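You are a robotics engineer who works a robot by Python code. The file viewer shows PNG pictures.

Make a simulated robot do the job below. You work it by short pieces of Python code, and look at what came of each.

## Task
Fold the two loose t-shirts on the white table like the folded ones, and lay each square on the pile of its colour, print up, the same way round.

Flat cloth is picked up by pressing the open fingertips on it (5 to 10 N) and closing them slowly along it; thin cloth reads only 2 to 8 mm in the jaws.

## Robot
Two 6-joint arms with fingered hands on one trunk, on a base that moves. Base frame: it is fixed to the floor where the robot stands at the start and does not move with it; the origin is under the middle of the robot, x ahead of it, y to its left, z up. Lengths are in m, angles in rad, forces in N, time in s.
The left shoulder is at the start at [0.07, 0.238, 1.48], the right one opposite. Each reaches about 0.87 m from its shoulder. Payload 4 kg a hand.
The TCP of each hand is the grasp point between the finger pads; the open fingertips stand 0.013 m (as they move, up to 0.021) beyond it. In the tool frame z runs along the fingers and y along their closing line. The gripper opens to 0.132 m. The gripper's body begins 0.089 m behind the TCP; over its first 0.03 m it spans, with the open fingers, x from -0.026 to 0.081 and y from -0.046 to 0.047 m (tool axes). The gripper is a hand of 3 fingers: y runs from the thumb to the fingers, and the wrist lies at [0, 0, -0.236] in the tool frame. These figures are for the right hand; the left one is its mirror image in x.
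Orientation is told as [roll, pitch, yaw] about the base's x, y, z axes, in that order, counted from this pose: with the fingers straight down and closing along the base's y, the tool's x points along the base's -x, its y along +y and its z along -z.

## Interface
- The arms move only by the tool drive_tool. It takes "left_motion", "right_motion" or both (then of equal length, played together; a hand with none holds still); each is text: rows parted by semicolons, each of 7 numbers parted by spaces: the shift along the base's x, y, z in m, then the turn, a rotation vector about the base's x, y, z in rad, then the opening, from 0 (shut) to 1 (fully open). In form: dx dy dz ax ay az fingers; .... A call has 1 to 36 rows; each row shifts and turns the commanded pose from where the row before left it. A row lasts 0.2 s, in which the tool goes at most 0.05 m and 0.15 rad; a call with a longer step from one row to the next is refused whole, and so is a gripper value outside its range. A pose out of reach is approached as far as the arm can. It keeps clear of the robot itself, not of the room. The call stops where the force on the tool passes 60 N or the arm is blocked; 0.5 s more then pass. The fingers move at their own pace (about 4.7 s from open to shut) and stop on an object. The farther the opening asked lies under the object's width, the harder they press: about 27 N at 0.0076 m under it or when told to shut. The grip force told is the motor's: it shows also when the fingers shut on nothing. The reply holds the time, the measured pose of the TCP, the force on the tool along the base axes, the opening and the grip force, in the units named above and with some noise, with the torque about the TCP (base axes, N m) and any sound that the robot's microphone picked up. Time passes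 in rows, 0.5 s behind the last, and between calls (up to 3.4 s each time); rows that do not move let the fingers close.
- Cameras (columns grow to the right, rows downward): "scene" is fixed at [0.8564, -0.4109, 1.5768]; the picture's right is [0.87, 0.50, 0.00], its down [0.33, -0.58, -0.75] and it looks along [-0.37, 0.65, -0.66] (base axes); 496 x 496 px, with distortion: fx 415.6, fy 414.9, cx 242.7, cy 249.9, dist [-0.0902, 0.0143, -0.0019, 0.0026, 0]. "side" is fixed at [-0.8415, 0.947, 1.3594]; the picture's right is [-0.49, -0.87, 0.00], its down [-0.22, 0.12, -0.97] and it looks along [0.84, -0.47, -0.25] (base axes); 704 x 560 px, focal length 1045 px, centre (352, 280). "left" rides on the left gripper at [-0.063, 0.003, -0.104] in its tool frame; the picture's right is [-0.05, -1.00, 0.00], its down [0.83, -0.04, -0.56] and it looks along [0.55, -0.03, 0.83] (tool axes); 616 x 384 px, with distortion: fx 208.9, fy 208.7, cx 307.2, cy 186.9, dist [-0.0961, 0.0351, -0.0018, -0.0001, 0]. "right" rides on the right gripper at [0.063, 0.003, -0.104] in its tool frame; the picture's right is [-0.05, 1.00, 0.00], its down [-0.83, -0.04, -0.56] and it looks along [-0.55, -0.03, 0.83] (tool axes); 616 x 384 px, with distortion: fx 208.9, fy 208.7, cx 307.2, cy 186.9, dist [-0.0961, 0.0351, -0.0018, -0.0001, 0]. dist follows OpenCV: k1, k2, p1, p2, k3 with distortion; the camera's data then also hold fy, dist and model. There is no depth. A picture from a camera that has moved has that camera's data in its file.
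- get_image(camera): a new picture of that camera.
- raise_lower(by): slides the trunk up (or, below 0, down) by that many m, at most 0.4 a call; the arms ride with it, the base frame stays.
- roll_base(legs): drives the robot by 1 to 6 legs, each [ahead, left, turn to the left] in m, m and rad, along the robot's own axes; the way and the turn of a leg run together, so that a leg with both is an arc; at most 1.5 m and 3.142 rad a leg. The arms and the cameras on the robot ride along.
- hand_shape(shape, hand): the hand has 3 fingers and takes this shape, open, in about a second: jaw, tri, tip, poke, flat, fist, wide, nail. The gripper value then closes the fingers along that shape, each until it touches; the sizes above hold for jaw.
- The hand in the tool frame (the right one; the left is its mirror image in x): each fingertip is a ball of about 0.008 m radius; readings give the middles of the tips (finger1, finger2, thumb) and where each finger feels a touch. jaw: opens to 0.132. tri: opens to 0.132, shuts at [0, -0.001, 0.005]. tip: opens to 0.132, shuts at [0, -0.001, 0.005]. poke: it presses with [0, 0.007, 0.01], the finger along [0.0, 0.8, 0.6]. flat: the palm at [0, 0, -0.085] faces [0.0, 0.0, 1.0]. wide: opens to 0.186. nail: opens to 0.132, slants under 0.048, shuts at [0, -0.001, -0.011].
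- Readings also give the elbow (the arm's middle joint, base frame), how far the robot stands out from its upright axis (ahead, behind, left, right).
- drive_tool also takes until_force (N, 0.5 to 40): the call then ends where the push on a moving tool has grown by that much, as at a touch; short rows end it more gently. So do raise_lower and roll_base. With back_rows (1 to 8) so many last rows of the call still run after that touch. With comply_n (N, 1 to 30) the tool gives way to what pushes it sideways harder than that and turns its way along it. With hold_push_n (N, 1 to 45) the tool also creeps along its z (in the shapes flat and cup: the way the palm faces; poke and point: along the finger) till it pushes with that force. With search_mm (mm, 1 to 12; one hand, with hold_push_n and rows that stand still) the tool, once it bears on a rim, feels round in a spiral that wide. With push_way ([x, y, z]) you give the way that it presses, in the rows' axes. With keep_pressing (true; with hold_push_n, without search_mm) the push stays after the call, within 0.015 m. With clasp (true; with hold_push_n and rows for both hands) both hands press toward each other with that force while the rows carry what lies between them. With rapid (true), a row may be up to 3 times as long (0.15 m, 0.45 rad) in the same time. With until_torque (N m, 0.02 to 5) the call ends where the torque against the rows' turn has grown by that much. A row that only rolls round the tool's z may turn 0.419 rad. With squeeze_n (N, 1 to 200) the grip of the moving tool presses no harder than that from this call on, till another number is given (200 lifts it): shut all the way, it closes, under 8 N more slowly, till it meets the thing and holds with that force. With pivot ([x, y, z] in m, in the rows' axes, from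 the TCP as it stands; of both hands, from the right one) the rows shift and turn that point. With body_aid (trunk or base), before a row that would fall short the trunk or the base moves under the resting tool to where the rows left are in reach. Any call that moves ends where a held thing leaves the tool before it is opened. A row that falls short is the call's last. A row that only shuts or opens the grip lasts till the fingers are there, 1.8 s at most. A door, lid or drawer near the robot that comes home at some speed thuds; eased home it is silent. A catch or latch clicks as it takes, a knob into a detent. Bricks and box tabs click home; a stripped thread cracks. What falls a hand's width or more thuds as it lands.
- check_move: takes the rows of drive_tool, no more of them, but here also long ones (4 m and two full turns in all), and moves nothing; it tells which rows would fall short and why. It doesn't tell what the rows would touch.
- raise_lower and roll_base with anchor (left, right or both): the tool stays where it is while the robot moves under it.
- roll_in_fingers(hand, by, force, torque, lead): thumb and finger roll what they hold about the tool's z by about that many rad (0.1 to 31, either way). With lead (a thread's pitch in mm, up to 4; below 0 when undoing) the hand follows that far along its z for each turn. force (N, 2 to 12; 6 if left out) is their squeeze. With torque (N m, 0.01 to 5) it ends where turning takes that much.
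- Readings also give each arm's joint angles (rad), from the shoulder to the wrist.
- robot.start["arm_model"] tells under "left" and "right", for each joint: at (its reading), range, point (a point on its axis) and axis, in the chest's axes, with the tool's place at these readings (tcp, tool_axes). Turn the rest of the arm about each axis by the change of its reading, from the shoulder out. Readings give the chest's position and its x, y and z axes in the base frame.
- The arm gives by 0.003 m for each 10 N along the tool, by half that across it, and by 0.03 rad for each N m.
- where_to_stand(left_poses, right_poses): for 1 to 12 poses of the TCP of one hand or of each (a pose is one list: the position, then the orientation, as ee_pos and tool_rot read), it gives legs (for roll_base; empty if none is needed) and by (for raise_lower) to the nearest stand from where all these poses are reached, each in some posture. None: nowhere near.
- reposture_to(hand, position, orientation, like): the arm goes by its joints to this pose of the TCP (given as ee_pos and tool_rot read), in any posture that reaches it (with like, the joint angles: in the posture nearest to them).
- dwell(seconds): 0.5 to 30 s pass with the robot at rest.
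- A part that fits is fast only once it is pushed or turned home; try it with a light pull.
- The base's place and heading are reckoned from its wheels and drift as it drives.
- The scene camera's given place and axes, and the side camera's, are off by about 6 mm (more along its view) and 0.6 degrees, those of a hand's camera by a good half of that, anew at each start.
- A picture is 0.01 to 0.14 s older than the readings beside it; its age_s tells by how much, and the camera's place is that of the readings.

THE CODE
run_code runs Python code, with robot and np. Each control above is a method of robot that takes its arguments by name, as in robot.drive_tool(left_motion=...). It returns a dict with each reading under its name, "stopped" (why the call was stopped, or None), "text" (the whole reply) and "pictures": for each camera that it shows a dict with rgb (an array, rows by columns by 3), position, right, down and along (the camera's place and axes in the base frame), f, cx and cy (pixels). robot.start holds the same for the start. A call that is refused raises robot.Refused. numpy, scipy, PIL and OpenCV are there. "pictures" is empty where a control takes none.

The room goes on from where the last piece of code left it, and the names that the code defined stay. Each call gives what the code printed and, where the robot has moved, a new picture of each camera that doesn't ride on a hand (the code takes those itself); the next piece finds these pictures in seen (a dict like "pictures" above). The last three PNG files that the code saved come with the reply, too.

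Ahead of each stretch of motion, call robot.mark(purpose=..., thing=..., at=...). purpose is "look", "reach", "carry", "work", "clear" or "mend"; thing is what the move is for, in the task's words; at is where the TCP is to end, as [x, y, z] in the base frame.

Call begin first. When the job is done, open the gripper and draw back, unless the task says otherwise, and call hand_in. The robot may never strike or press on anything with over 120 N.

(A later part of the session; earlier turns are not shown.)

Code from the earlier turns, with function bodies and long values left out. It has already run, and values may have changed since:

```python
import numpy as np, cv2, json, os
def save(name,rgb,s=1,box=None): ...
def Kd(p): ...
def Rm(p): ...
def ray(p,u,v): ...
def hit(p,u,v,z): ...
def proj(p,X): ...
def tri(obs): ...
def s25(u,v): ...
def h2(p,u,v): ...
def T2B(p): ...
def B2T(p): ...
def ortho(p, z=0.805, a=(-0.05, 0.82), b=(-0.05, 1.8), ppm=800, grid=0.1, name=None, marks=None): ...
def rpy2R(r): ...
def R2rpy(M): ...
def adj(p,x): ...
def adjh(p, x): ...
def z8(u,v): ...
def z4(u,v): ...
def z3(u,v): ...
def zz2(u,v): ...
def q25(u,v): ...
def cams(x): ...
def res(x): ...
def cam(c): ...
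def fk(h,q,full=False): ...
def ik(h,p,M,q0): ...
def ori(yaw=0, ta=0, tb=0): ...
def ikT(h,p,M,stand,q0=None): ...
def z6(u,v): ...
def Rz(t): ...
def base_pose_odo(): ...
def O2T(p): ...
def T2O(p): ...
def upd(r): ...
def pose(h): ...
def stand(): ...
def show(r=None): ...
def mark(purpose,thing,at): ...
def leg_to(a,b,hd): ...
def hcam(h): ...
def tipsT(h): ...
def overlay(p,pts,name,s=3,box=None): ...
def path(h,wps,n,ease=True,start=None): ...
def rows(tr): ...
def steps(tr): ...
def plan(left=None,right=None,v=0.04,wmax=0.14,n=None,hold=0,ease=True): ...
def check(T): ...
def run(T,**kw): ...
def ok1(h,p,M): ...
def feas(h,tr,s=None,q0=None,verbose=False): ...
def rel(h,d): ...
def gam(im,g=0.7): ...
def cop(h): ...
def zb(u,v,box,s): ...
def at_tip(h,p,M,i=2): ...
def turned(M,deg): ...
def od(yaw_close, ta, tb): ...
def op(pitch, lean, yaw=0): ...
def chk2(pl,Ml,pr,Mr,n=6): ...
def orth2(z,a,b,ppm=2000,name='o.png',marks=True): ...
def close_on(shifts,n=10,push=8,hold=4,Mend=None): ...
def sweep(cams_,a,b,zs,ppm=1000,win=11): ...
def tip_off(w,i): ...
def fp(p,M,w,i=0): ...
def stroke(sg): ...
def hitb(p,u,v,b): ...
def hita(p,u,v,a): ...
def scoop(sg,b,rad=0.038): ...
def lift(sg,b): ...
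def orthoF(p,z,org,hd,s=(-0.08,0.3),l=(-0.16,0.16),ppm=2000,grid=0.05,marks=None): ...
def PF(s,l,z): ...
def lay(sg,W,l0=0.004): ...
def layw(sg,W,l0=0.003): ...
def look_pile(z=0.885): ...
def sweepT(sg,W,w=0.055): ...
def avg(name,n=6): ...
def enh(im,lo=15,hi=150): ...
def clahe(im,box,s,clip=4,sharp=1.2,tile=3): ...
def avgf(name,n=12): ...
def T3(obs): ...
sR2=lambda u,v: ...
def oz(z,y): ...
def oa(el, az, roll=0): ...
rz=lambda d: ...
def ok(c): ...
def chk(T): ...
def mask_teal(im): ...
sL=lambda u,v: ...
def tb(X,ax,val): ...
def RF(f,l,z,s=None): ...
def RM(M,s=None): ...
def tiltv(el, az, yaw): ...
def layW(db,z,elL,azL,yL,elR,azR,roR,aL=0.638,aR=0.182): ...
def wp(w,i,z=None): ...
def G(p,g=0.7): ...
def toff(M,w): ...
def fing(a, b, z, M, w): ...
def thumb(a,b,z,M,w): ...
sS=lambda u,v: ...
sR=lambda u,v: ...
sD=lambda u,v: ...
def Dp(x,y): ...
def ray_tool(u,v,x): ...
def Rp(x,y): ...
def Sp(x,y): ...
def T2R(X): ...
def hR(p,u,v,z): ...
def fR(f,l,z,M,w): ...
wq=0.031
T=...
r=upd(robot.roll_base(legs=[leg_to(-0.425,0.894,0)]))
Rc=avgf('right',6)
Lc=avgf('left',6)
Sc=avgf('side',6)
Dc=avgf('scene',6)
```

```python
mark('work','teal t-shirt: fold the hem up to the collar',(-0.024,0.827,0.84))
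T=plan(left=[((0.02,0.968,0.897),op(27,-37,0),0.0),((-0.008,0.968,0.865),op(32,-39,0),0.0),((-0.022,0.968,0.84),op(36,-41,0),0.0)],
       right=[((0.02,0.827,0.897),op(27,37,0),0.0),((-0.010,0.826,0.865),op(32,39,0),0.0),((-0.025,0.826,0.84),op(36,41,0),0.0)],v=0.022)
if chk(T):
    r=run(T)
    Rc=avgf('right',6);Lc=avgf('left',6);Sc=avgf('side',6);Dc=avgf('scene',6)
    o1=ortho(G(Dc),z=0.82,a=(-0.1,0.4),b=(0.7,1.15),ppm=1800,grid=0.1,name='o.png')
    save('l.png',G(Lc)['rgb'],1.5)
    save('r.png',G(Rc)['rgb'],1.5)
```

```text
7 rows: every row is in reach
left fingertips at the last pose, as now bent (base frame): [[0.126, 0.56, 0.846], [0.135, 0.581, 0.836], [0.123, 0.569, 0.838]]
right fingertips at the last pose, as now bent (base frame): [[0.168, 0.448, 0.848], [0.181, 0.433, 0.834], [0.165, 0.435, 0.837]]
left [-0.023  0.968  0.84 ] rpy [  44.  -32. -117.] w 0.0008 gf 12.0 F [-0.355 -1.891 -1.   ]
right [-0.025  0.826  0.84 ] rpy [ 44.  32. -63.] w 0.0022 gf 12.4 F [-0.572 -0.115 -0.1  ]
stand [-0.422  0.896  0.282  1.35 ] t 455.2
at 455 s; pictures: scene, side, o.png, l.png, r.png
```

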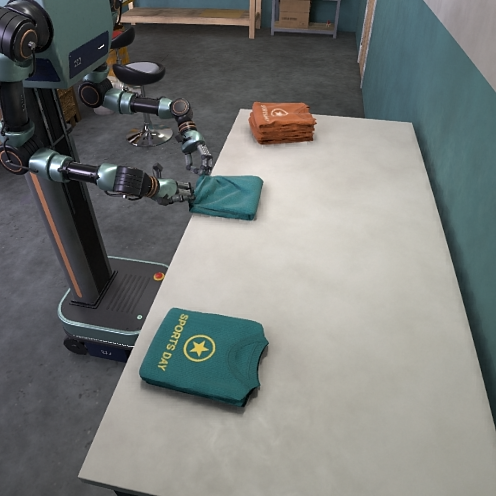

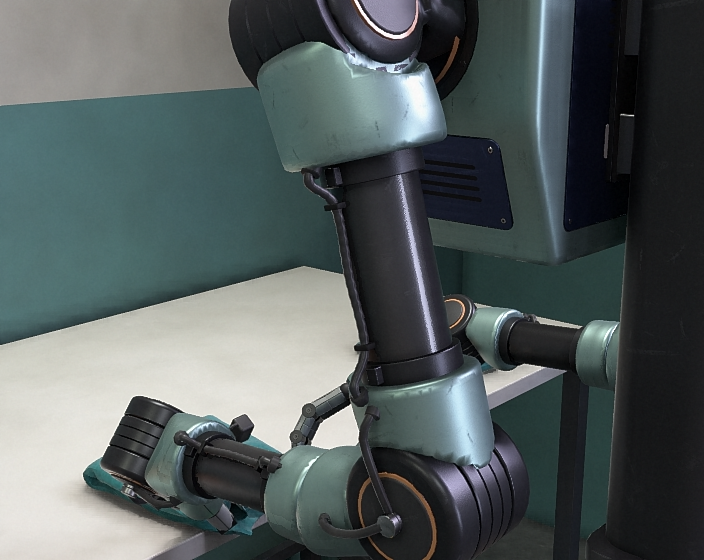

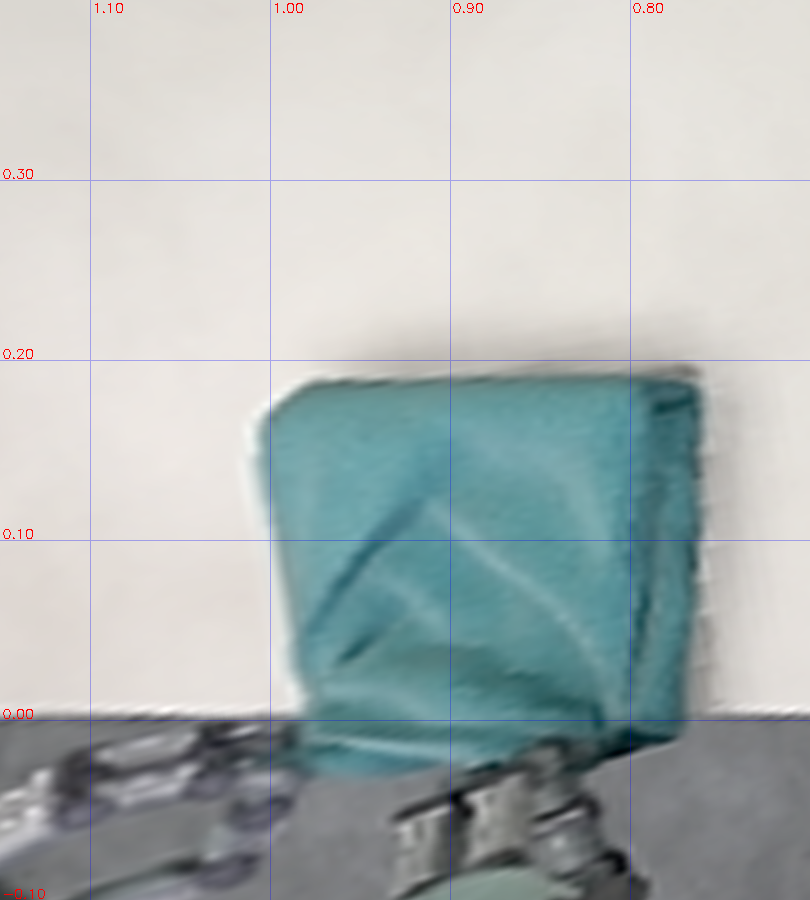

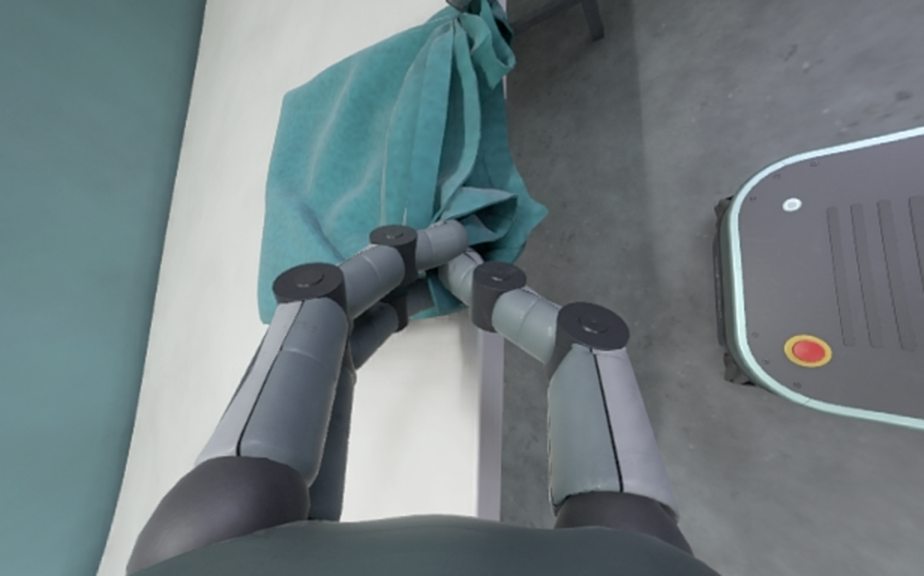

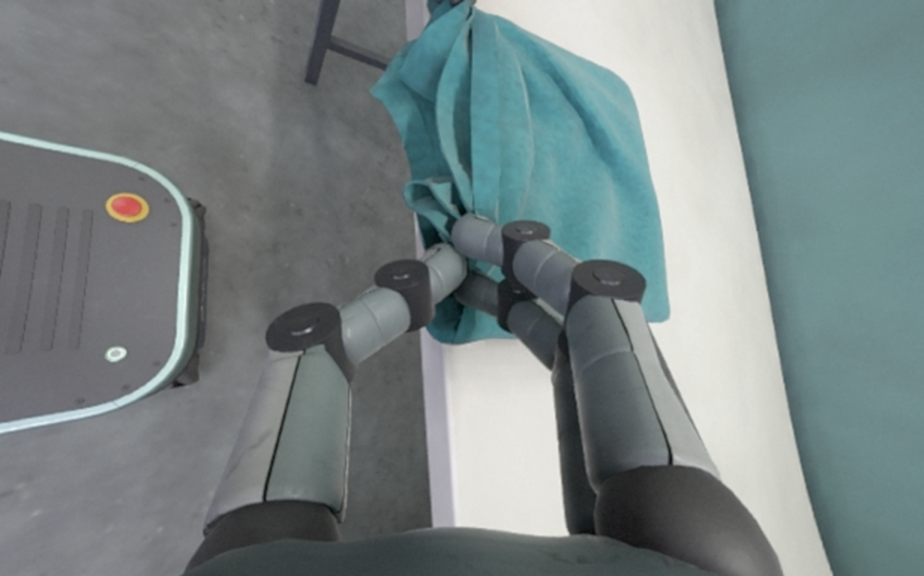

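```python
print('left collar pt',T3([(Lc,547/1.5,210/1.5),(Rc,372/1.5,92/1.5)]))
Rc=avgf('right',12);Lc=avgf('left',12);Dc=avgf('scene',12)
save('l.png',G(Lc)['rgb'],4,(230,0,420,250))
save('r.png',G(Rc)['rgb'],4,(210,0,400,250))
save('d.png',G(Dc)['rgb'],9,(165,155,275,230))
```

```text
[array([0., 0.])] left collar pt [-0.04   0.93   0.791]
at 455 s; pictures: l.png, r.png, d.png
```

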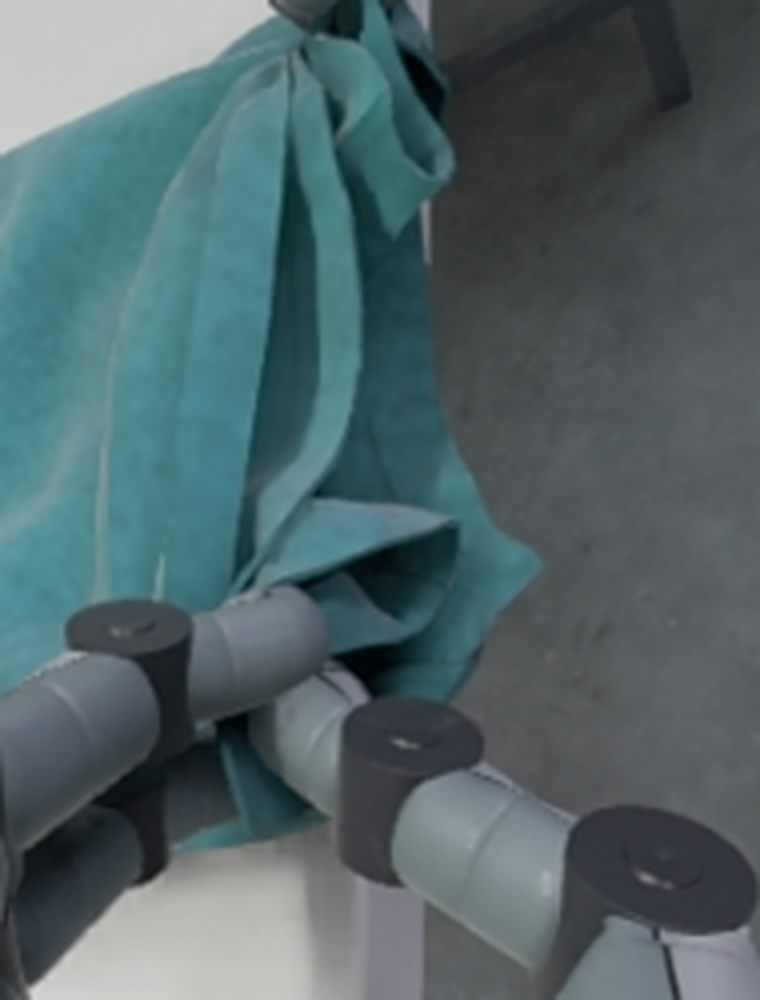

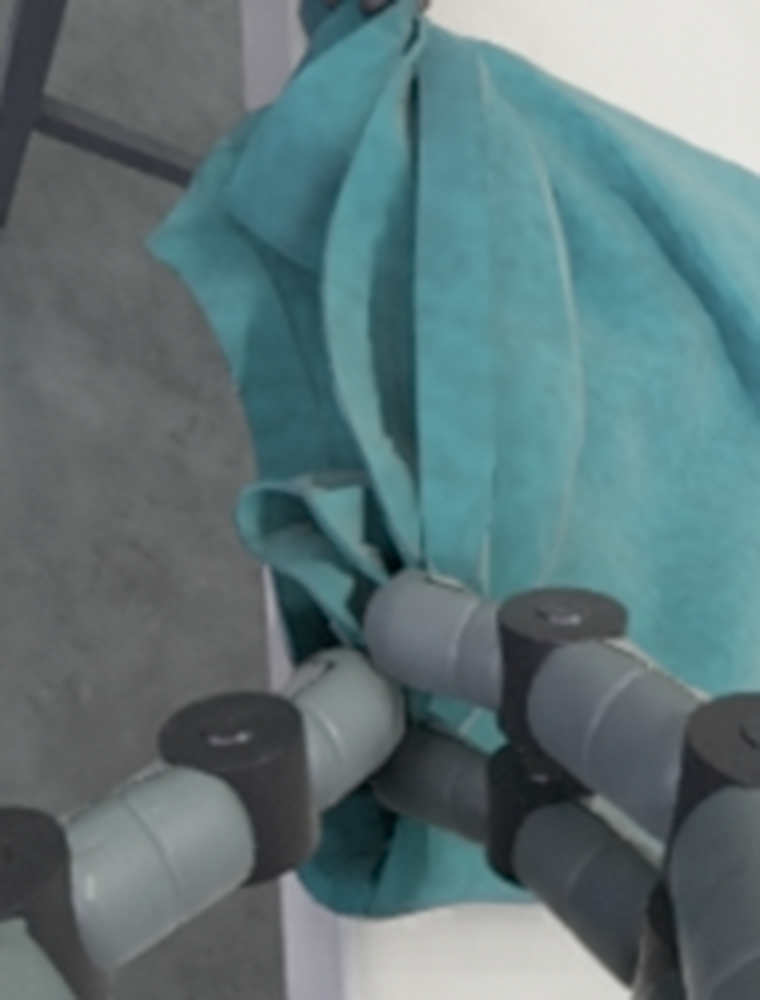

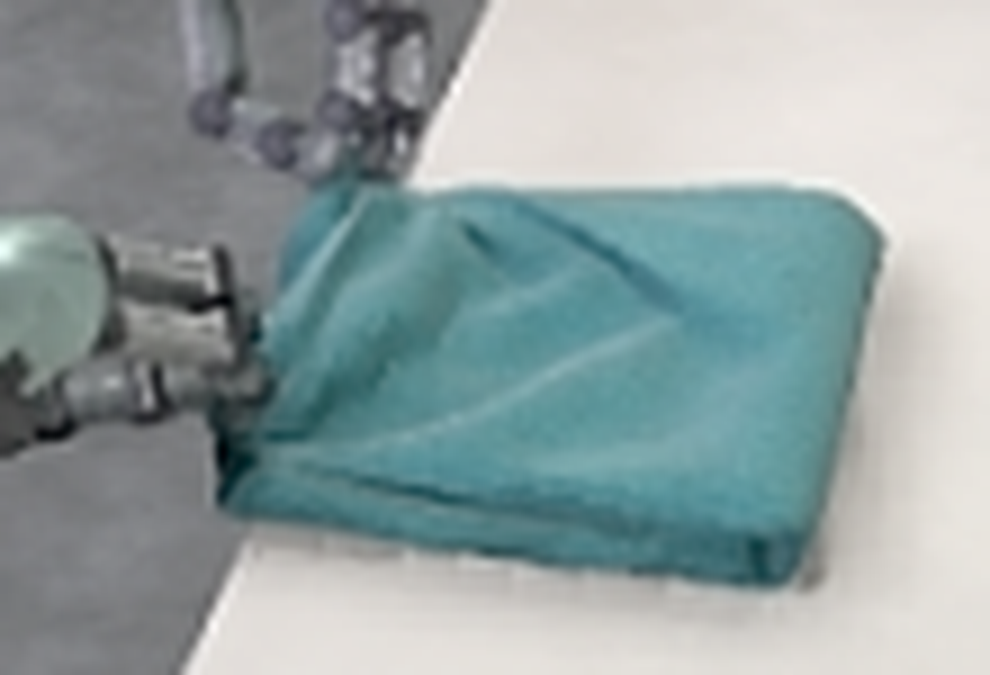

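```python
print('edge L',B2T(hit(Lc,230+360/4,950/4,0.80)),'edge R',B2T(hit(Rc,210+345/4,950/4,0.80)))
def rel(sg,b0,b1):
    M0=op(34,-sg*40);M1=op(24,-sg*39);M2=op(18,-sg*38)
    t0=tipsT('left' if sg>0 else 'right')[2]
    return [(thumb(t0[0]-0.008,t0[1],t0[2]-0.002,M0,0.022),M0,0.022,4),(thumb(-0.056,b0,0.828,M1,0.05),M1,0.05,5),(fing(0.024,b1,0.848,M2,0.07),M2,0.07,4),(fing(0.024,b1,0.832,M2,0.07),M2,0.07,2)]
WL=rel(1,0.966,0.958);WR=rel(-1,0.828,0.834)
print(WL[-1][0]+toff(WL[-1][1],0.07),WR[-1][0]+toff(WR[-1][1],0.07))
mark('work','teal t-shirt: lay the hem flat and draw the bundle to the edge',WR[-1][0])
T=plan(left=WL,right=WR,n=15,ease=False)
if chk(T):
    r=run(T)
    Rc=avgf('right',6);Lc=avgf('left',6);Dc=avgf('scene',6)
    save('l.png',G(Lc)['rgb'],3,(180,0,460,250))
    save('r.png',G(Rc)['rgb'],3,(160,0,440,250))
    save('d.png',G(Dc)['rgb'],9,(165,155,275,230))
```

```text
edge L [-0.009  1.007  0.8  ] edge R [-0.006  0.786  0.8  ]
[[ 0.022  0.949  0.846]
 [ 0.026  0.967  0.832]
 [-0.059  0.959  0.813]] [[ 0.026  0.825  0.832]
 [ 0.022  0.843  0.846]
 [-0.059  0.833  0.813]]
15 rows: every row is in reach
left fingertips at the last pose, as now bent (base frame): [[0.135, 0.555, 0.835], [0.14, 0.576, 0.821], [0.129, 0.565, 0.828]]
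right fingertips at the last pose, as now bent (base frame): [[0.174, 0.456, 0.835], [0.183, 0.439, 0.821], [0.169, 0.442, 0.827]]
left [-0.018  0.961  0.829] rpy [  22.  -36. -104.] w 0.0694 gf 0.0 F [-0.597 -1.38  -0.6  ]
right [-0.018  0.831  0.829] rpy [ 23.  36. -76.] w 0.0699 gf 0.0 F [-0.787  0.174 -0.2  ]
stand [-0.422  0.896  0.282  1.35 ] t 458.6
at 459 s; pictures: scene, side, l.png, r.png, d.png
```

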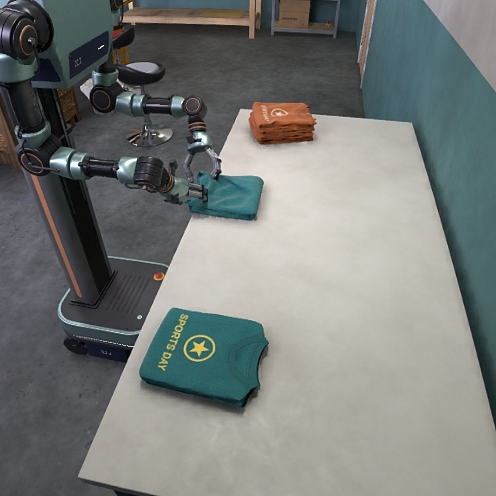

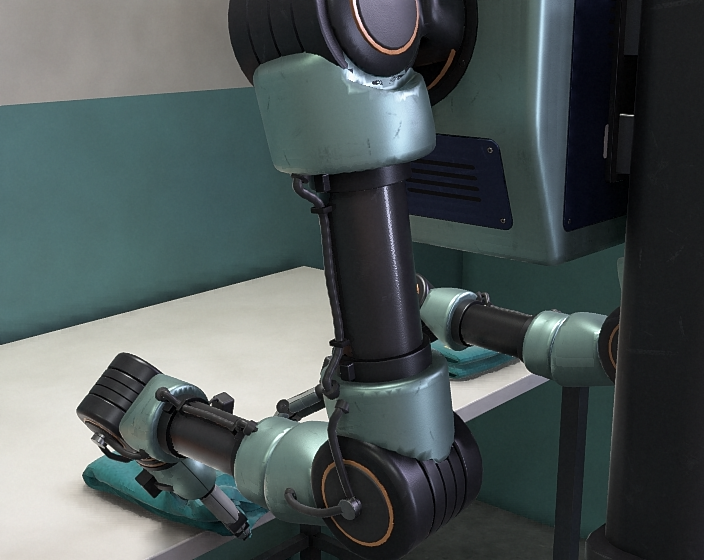

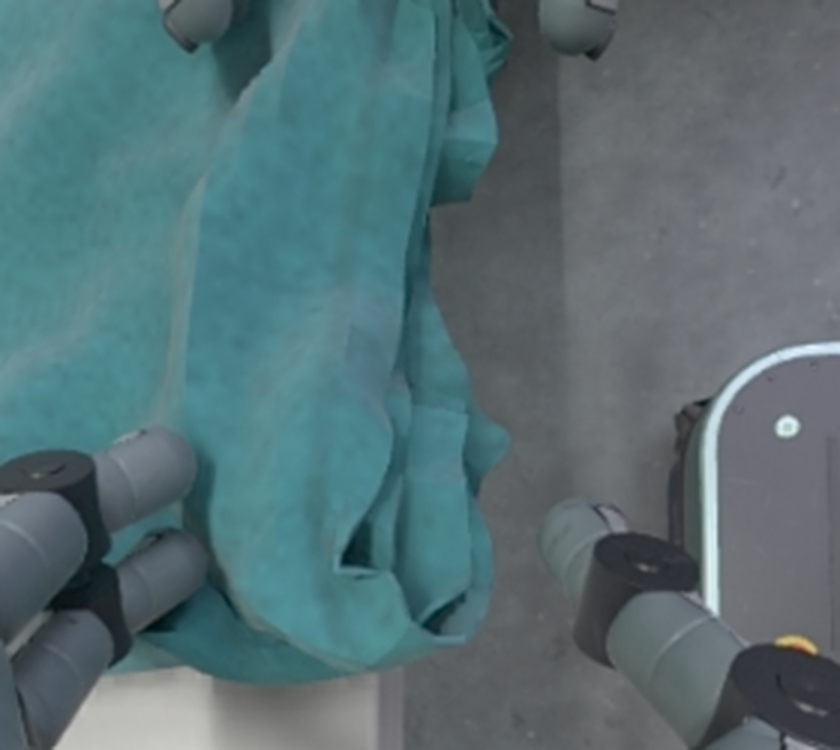

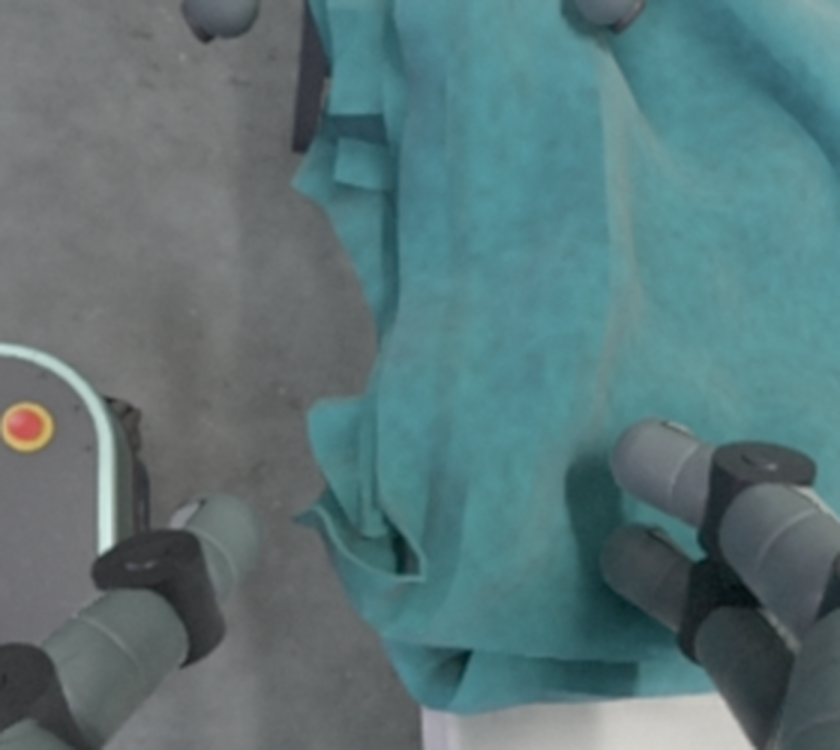

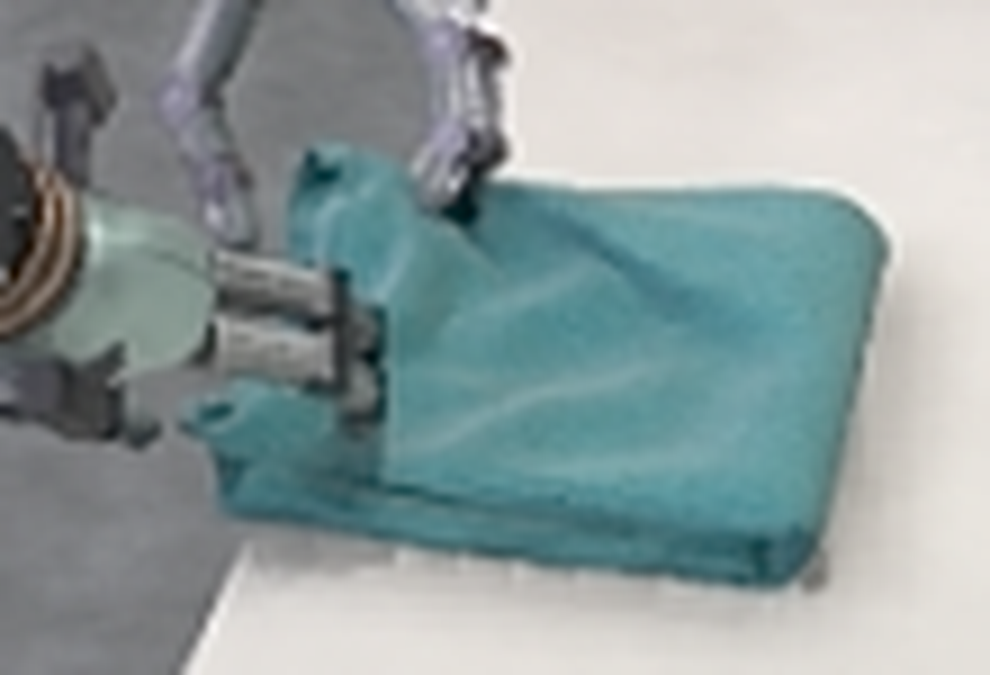

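```python
pr,Mr_=pose('right');pl,Ml_=pose('left')
T=plan(left=[(pl-[0,0,0.008],Ml_,0.07)],right=[(pr-[0,0,0.008],Mr_,0.07)],n=2,hold=3,ease=False)
r=run(T,hold_push_n=4,push_way=[0,0,-1])
print(tipsT('left'),tipsT('right'))
pr,_=pose('right');pl,_=pose('left')
T=plan(left=[(pl-[0.021,0,0],Ml_,0.07)],right=[(pr-[0.025,0,0],Mr_,0.07)],n=5)
if chk(T):
    r=run(T,hold_push_n=4,push_way=[0,0,-1])
    print(tipsT('left'),tipsT('right'))
    Rc=avgf('right',6);Lc=avgf('left',6);Dc=avgf('scene',6)
    save('l.png',G(Lc)['rgb'],3,(180,0,460,250))
    save('r.png',G(Rc)['rgb'],3,(160,0,440,250))
    save('d.png',G(Dc)['rgb'],9,(165,155,275,230))
```

```text
left [-0.018  0.961  0.814] rpy [  23.  -36. -104.] w 0.0698 gf 0.0 F [-1.136 -1.4    2.1  ]
right [-0.018  0.831  0.814] rpy [ 23.  36. -76.] w 0.0701 gf 0.1 F [-0.982 -0.075  0.8  ]
stand [-0.422  0.896  0.282  1.35 ] t 460.6
[[ 0.021  0.948  0.83 ]
 [ 0.027  0.967  0.816]
 [-0.059  0.959  0.797]] [[ 0.023  0.845  0.831]
 [ 0.026  0.825  0.817]
 [-0.058  0.834  0.797]]
5 rows: every row is in reach
left fingertips at the last pose, as now bent (base frame): [[0.151, 0.56, 0.828], [0.15, 0.579, 0.815], [0.073, 0.543, 0.796]]
right fingertips at the last pose, as now bent (base frame): [[0.183, 0.46, 0.83], [0.194, 0.443, 0.816], [0.11, 0.423, 0.796]]
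left [-0.037  0.961  0.812] rpy [  23.  -36. -104.] w 0.0708 gf 0.0 F [ 1.044 -1.539  3.5  ]
right [-0.043  0.831  0.812] rpy [ 23.  36. -76.] w 0.0709 gf 0.0 F [0.383 0.182 2.3  ]
stand [-0.422  0.896  0.282  1.35 ] t 462.4
[[ 0.001  0.948  0.829]
 [ 0.009  0.967  0.816]
 [-0.078  0.959  0.795]] [[-0.003  0.844  0.829]
 [ 0.002  0.825  0.815]
 [-0.083  0.834  0.794]]
at 464 s; pictures: scene, side, l.png, r.png, d.png
```

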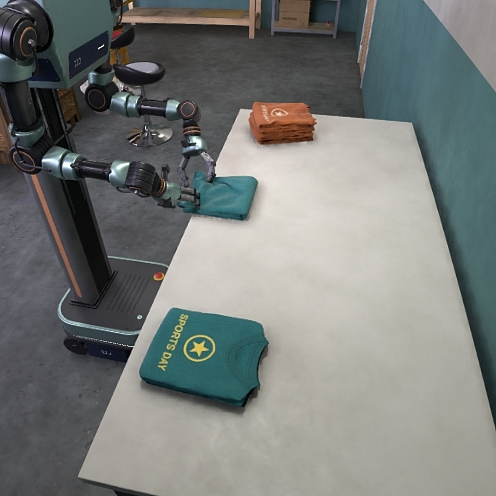

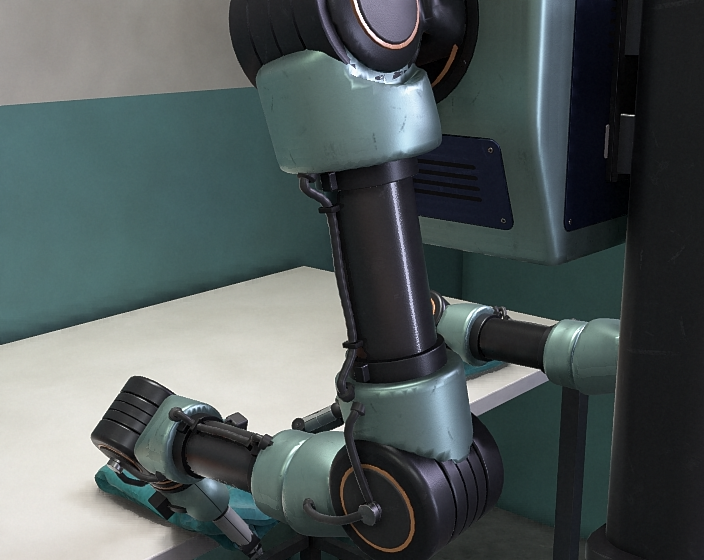

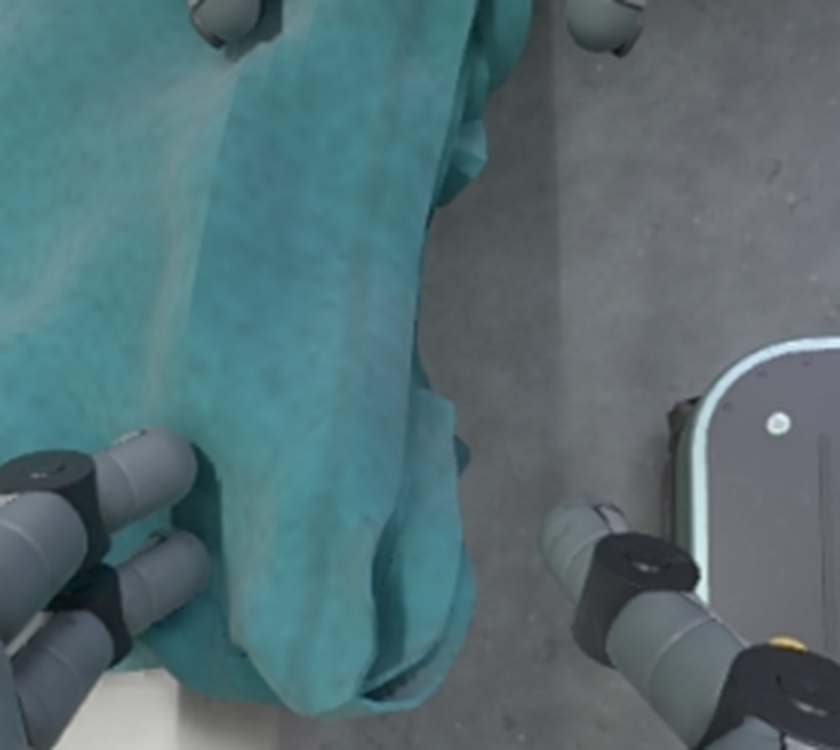

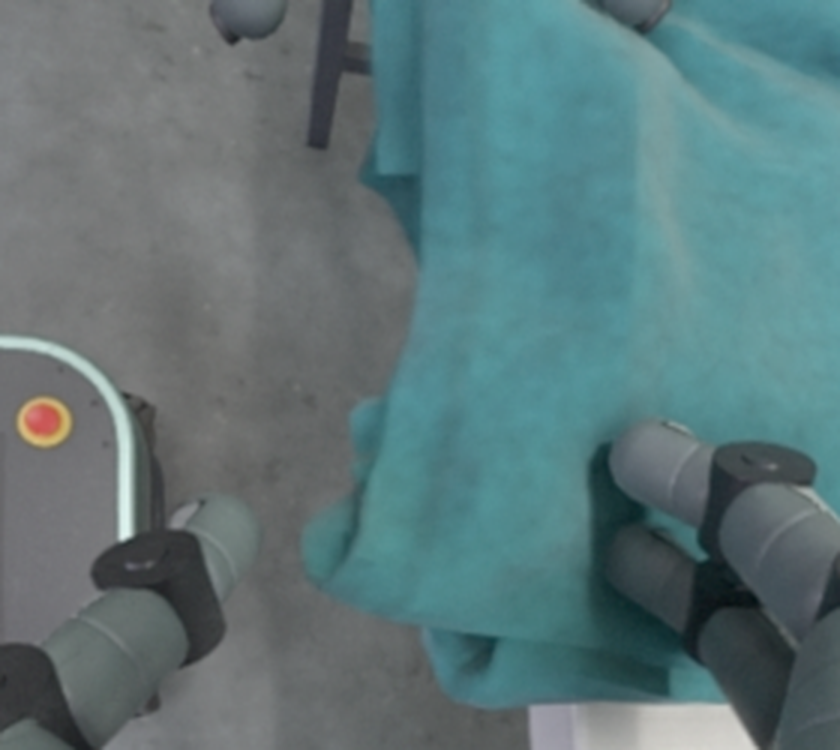

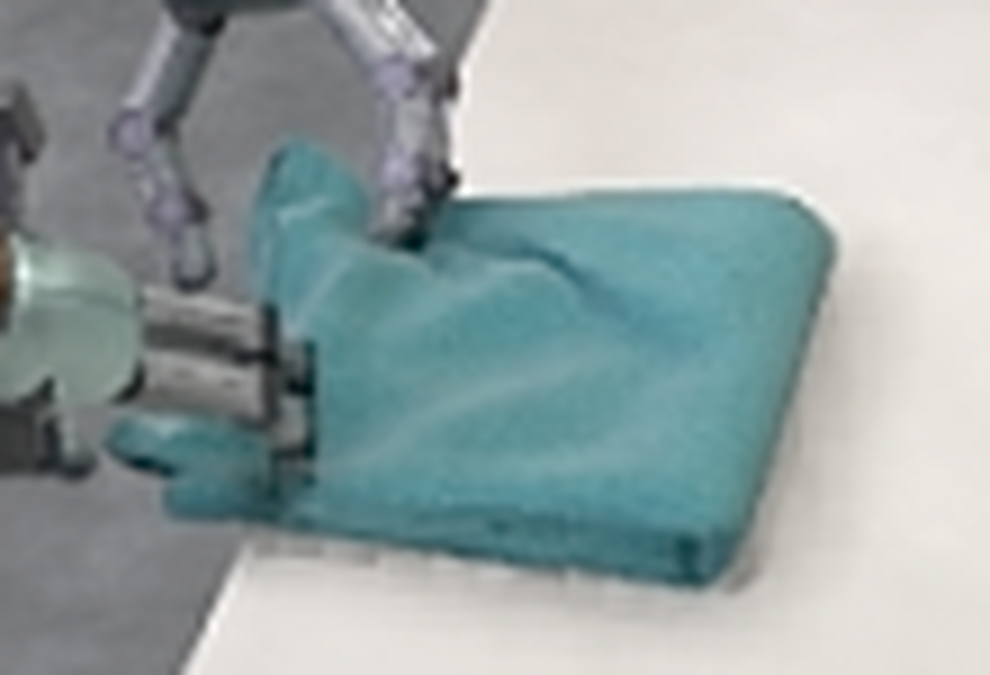

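```python
def pre(sg,b):
    W=[]
    for (pi,le,a,z,w,t) in [(24,39,-0.002,0.85,0.08,1.2),(56,40,-0.03,0.868,0.10,2.2),(90,32,-0.05,0.87,0.11,2.4)]:
        M=op(pi,-sg*le);W.append((fing(a,b,z,M,w),M,w,t))
    return W
WL=pre(1,0.958);WR=pre(-1,0.832)
print(WL[-1][0]+toff(WL[-1][1],0.11))
mark('reach','teal t-shirt: collar end of the folded bundle',WR[-1][0])
T=plan(left=WL,right=WR,v=0.03)
if chk(T):
    r=run(T)
    Rc=avgf('right',10);Lc=avgf('left',10);Dc=avgf('scene',6)
    save('l.png',np.rot90(G(Lc)['rgb'][0:300,150:470],-1).copy(),3)
    save('r.png',np.rot90(G(Rc)['rgb'][0:300,150:470],1).copy(),3)
    save('d.png',G(Dc)['rgb'],9,(155,155,275,230))
```

```text
[[-0.056  0.948  0.87 ]
 [-0.044  0.968  0.87 ]
 [-0.051  0.959  0.743]]
14 rows: every row is in reach
left fingertips at the last pose, as now bent (base frame): [[0.097, 0.54, 0.847], [0.102, 0.563, 0.847], [0.098, 0.551, 0.761]]
right fingertips at the last pose, as now bent (base frame): [[0.133, 0.44, 0.849], [0.152, 0.425, 0.848], [0.142, 0.433, 0.762]]
left [-0.056  0.96   0.805] rpy [  90.   -1. -122.] w 0.1093 gf 0.1 F [ 0.682 -2.26  -1.7  ]
right [-0.055  0.83   0.806] rpy [ 90.   0. -58.] w 0.1092 gf 0.1 F [-0.942  0.335 -0.2  ]
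stand [-0.422  0.896  0.282  1.35 ] t 467.1
at 467 s; pictures: scene, side, l.png, r.png, d.png
```

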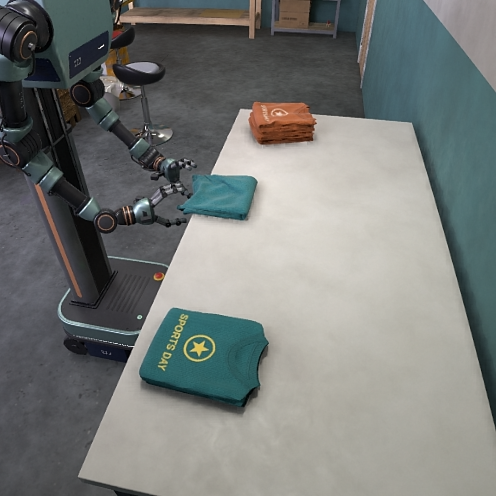

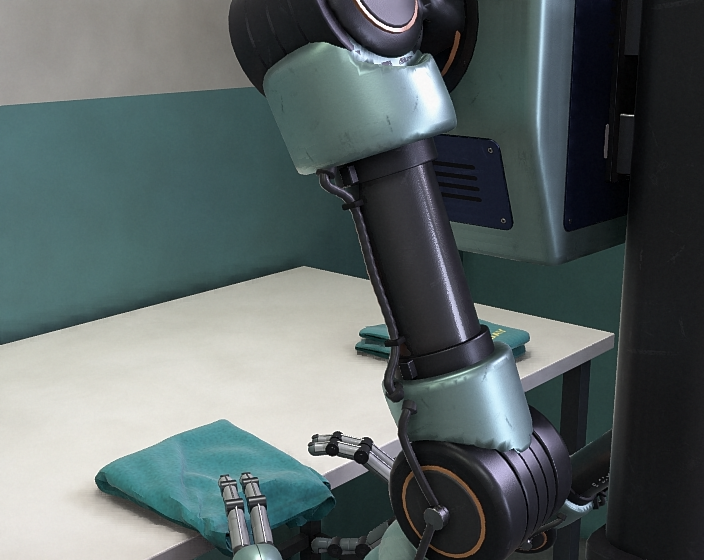

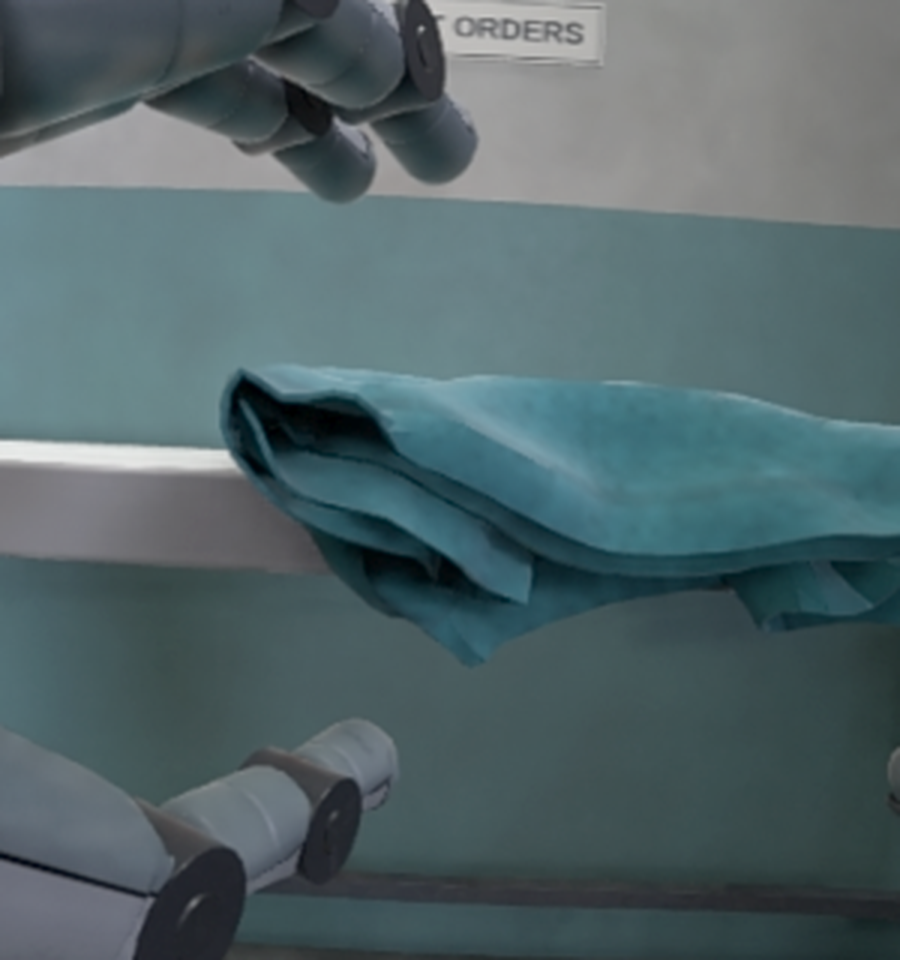

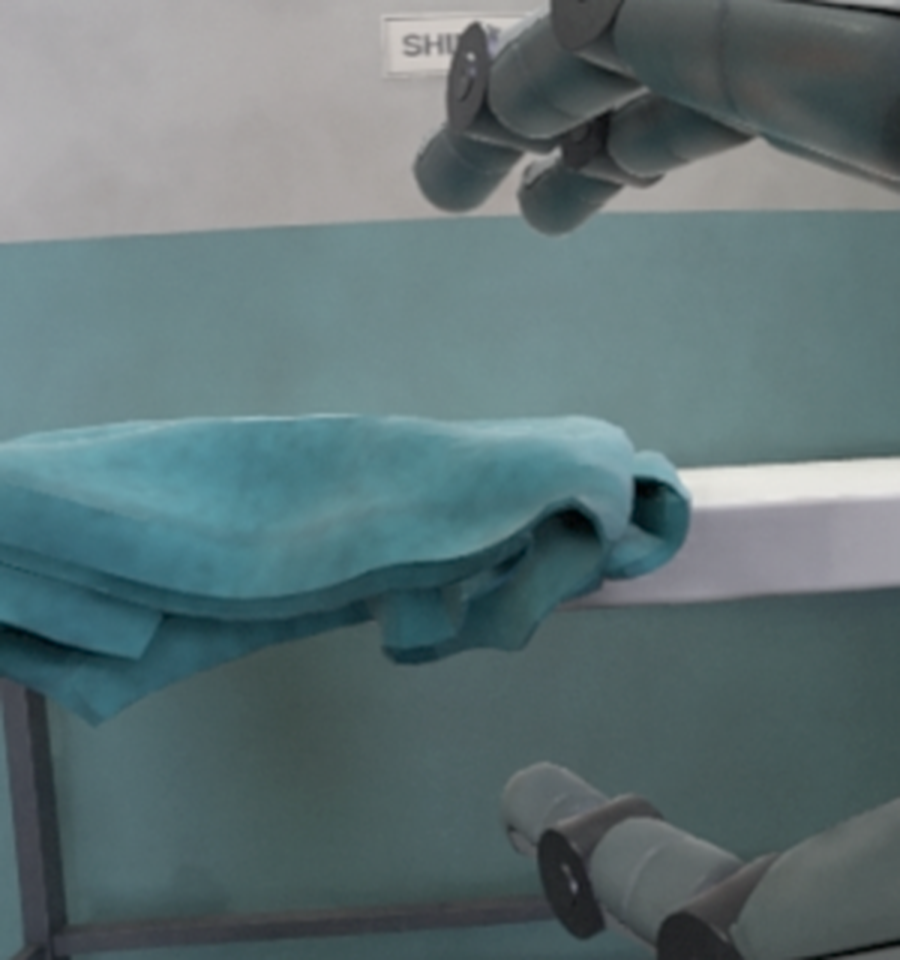

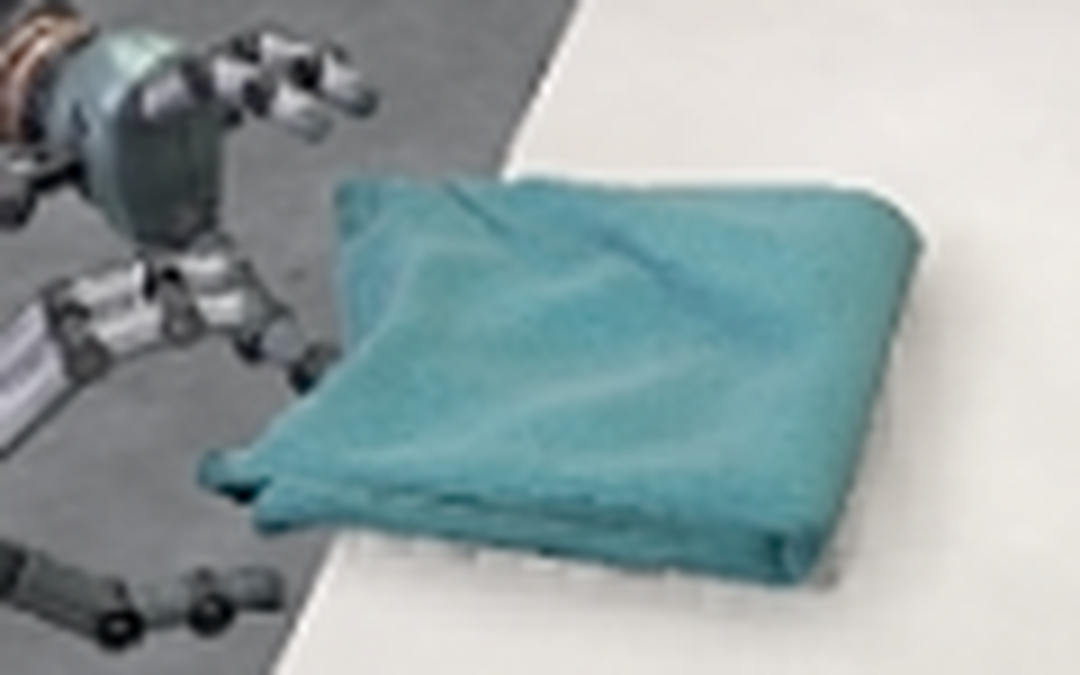

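```python
def Lq(x,y): return (Lc,150+y/3-0.33,299-x/3+0.33)
def Rq(x,y): return (Rc,469-y/3+0.33,x/3-0.33)
print('L collar',T3([Lq(478,665),Rq(95,725)]))
print('L flap',T3([Lq(527,600),Rq(140,657)]))
print('R flap',T3([Lq(770,628),Rq(395,660)]))
for nm,q in [('slab low L',Lq(100,562)),('slab top L',Lq(100,468)),('slab low R',Rq(800,595)),('slab top R',Rq(800,498))]:
    print(nm,[np.round(hita(*q,a),3) for a in (-0.007,)])
for nm,q in [('L hem corner',Lq(240,375)),('L shoulder',Lq(375,610)),('L side',Lq(320,550)),('R shoulder',Rq(650,570)),('R shoulder out',Rq(688,510)),('R low',Rq(525,648)),('R hem corner',Rq(600,510))]:
    print(nm,[np.round(hita(*q,a),3) for a in (-0.02,-0.04,-0.06)])
print('R shoulder',T3([Rq(660,560),(Dc,155+258/9,155+525/9)]),'R hem',T3([Rq(600,515),(Dc,155+205/9,155+475/9)]))
```

```text
[array([0.002, 0.002])] L collar [-0.039  0.932  0.761]
[array([0.002, 0.002])] L flap [-0.037  0.921  0.776]
[array([0.002, 0.002])] R flap [-0.037  0.863  0.772]
slab low L [array([-0.007,  1.034,  0.774])]
slab top L [array([-0.007,  1.035,  0.801])]
slab low R [array([-0.007,  0.757,  0.773])]
slab top R [array([-0.007,  0.756,  0.8  ])]
L hem corner [array([-0.02 ,  0.993,  0.828]), array([-0.04 ,  0.989,  0.826]), array([-0.06 ,  0.985,  0.823])]
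L shoulder [array([-0.02 ,  0.955,  0.769]), array([-0.04 ,  0.956,  0.774]), array([-0.06 ,  0.957,  0.779])]
L side [array([-0.02 ,  0.97 ,  0.784]), array([-0.04 ,  0.969,  0.787]), array([-0.06 ,  0.968,  0.791])]
R shoulder [array([-0.02 ,  0.801,  0.785]), array([-0.04 ,  0.805,  0.788]), array([-0.06 ,  0.808,  0.792])]
R shoulder out [array([-0.02 ,  0.791,  0.8  ]), array([-0.04 ,  0.796,  0.801]), array([-0.06 ,  0.8  ,  0.803])]
R low [array([-0.02 ,  0.834,  0.767]), array([-0.04 ,  0.833,  0.773]), array([-0.06 ,  0.832,  0.778])]
R hem corner [array([-0.02 ,  0.813,  0.801]), array([-0.04 ,  0.815,  0.802]), array([-0.06 ,  0.817,  0.804])]
[array([0.001, 0.001])] [array([0.003, 0.003])] R shoulder [-0.037  0.801  0.789] R hem [-0.059  0.815  0.8  ]
at 467 s; pictures: none, as the robot has not moved
```

```python
def scoop2(sg,b):
    M=op(90,-sg*32);W=[]
    for (a,z,w,t) in [(-0.016,0.740,0.10,1.4),(-0.009,0.756,0.08,1.0),(-0.019,0.768,0.065,0.8),(-0.024,0.78,0.05,0.8),(-0.028,0.79,0.036,0.8)]:
        W.append((fp([a,b,z],M,w,2),M,w,t))
    return W
WL=scoop2(1,0.952);WR=scoop2(-1,0.824)
mark('reach','teal t-shirt: collar end of the folded bundle',WR[-1][0])
T=plan(left=WL,right=WR,n=15,ease=False)
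if chk(T):
    r=run(T)
    print(tipsT('left'),tipsT('right'))
    Rc=avgf('right',10);Lc=avgf('left',10);Dc=avgf('scene',6)
    save('l.png',np.rot90(G(Lc)['rgb'][0:300,150:470],-1).copy(),3)
    save('r.png',np.rot90(G(Rc)['rgb'][0:300,150:470],1).copy(),3)
    save('d.png',G(Dc)['rgb'],9,(155,155,275,230))
```

```text
15 rows: every row is in reach
left fingertips at the last pose, as now bent (base frame): [[0.122, 0.541, 0.879], [0.128, 0.565, 0.879], [0.124, 0.554, 0.752]]
right fingertips at the last pose, as now bent (base frame): [[0.158, 0.44, 0.879], [0.177, 0.426, 0.878], [0.167, 0.432, 0.752]]
left [-0.031  0.953  0.816] rpy [  90.    0. -122.] w 0.0358 gf 0.1 F [ 0.749 -2.071 -1.6  ]
right [-0.032  0.821  0.816] rpy [ 90.   0. -58.] w 0.0349 gf 0.0 F [-0.781  0.49  -0.3  ]
stand [-0.422  0.896  0.282  1.35 ] t 471.1
[[-0.033  0.94   0.842]
 [-0.02   0.961  0.842]
 [-0.027  0.951  0.789]] [[-0.034  0.833  0.841]
 [-0.021  0.812  0.842]
 [-0.027  0.822  0.79 ]]
at 471 s; pictures: scene, side, l.png, r.png, d.png
```

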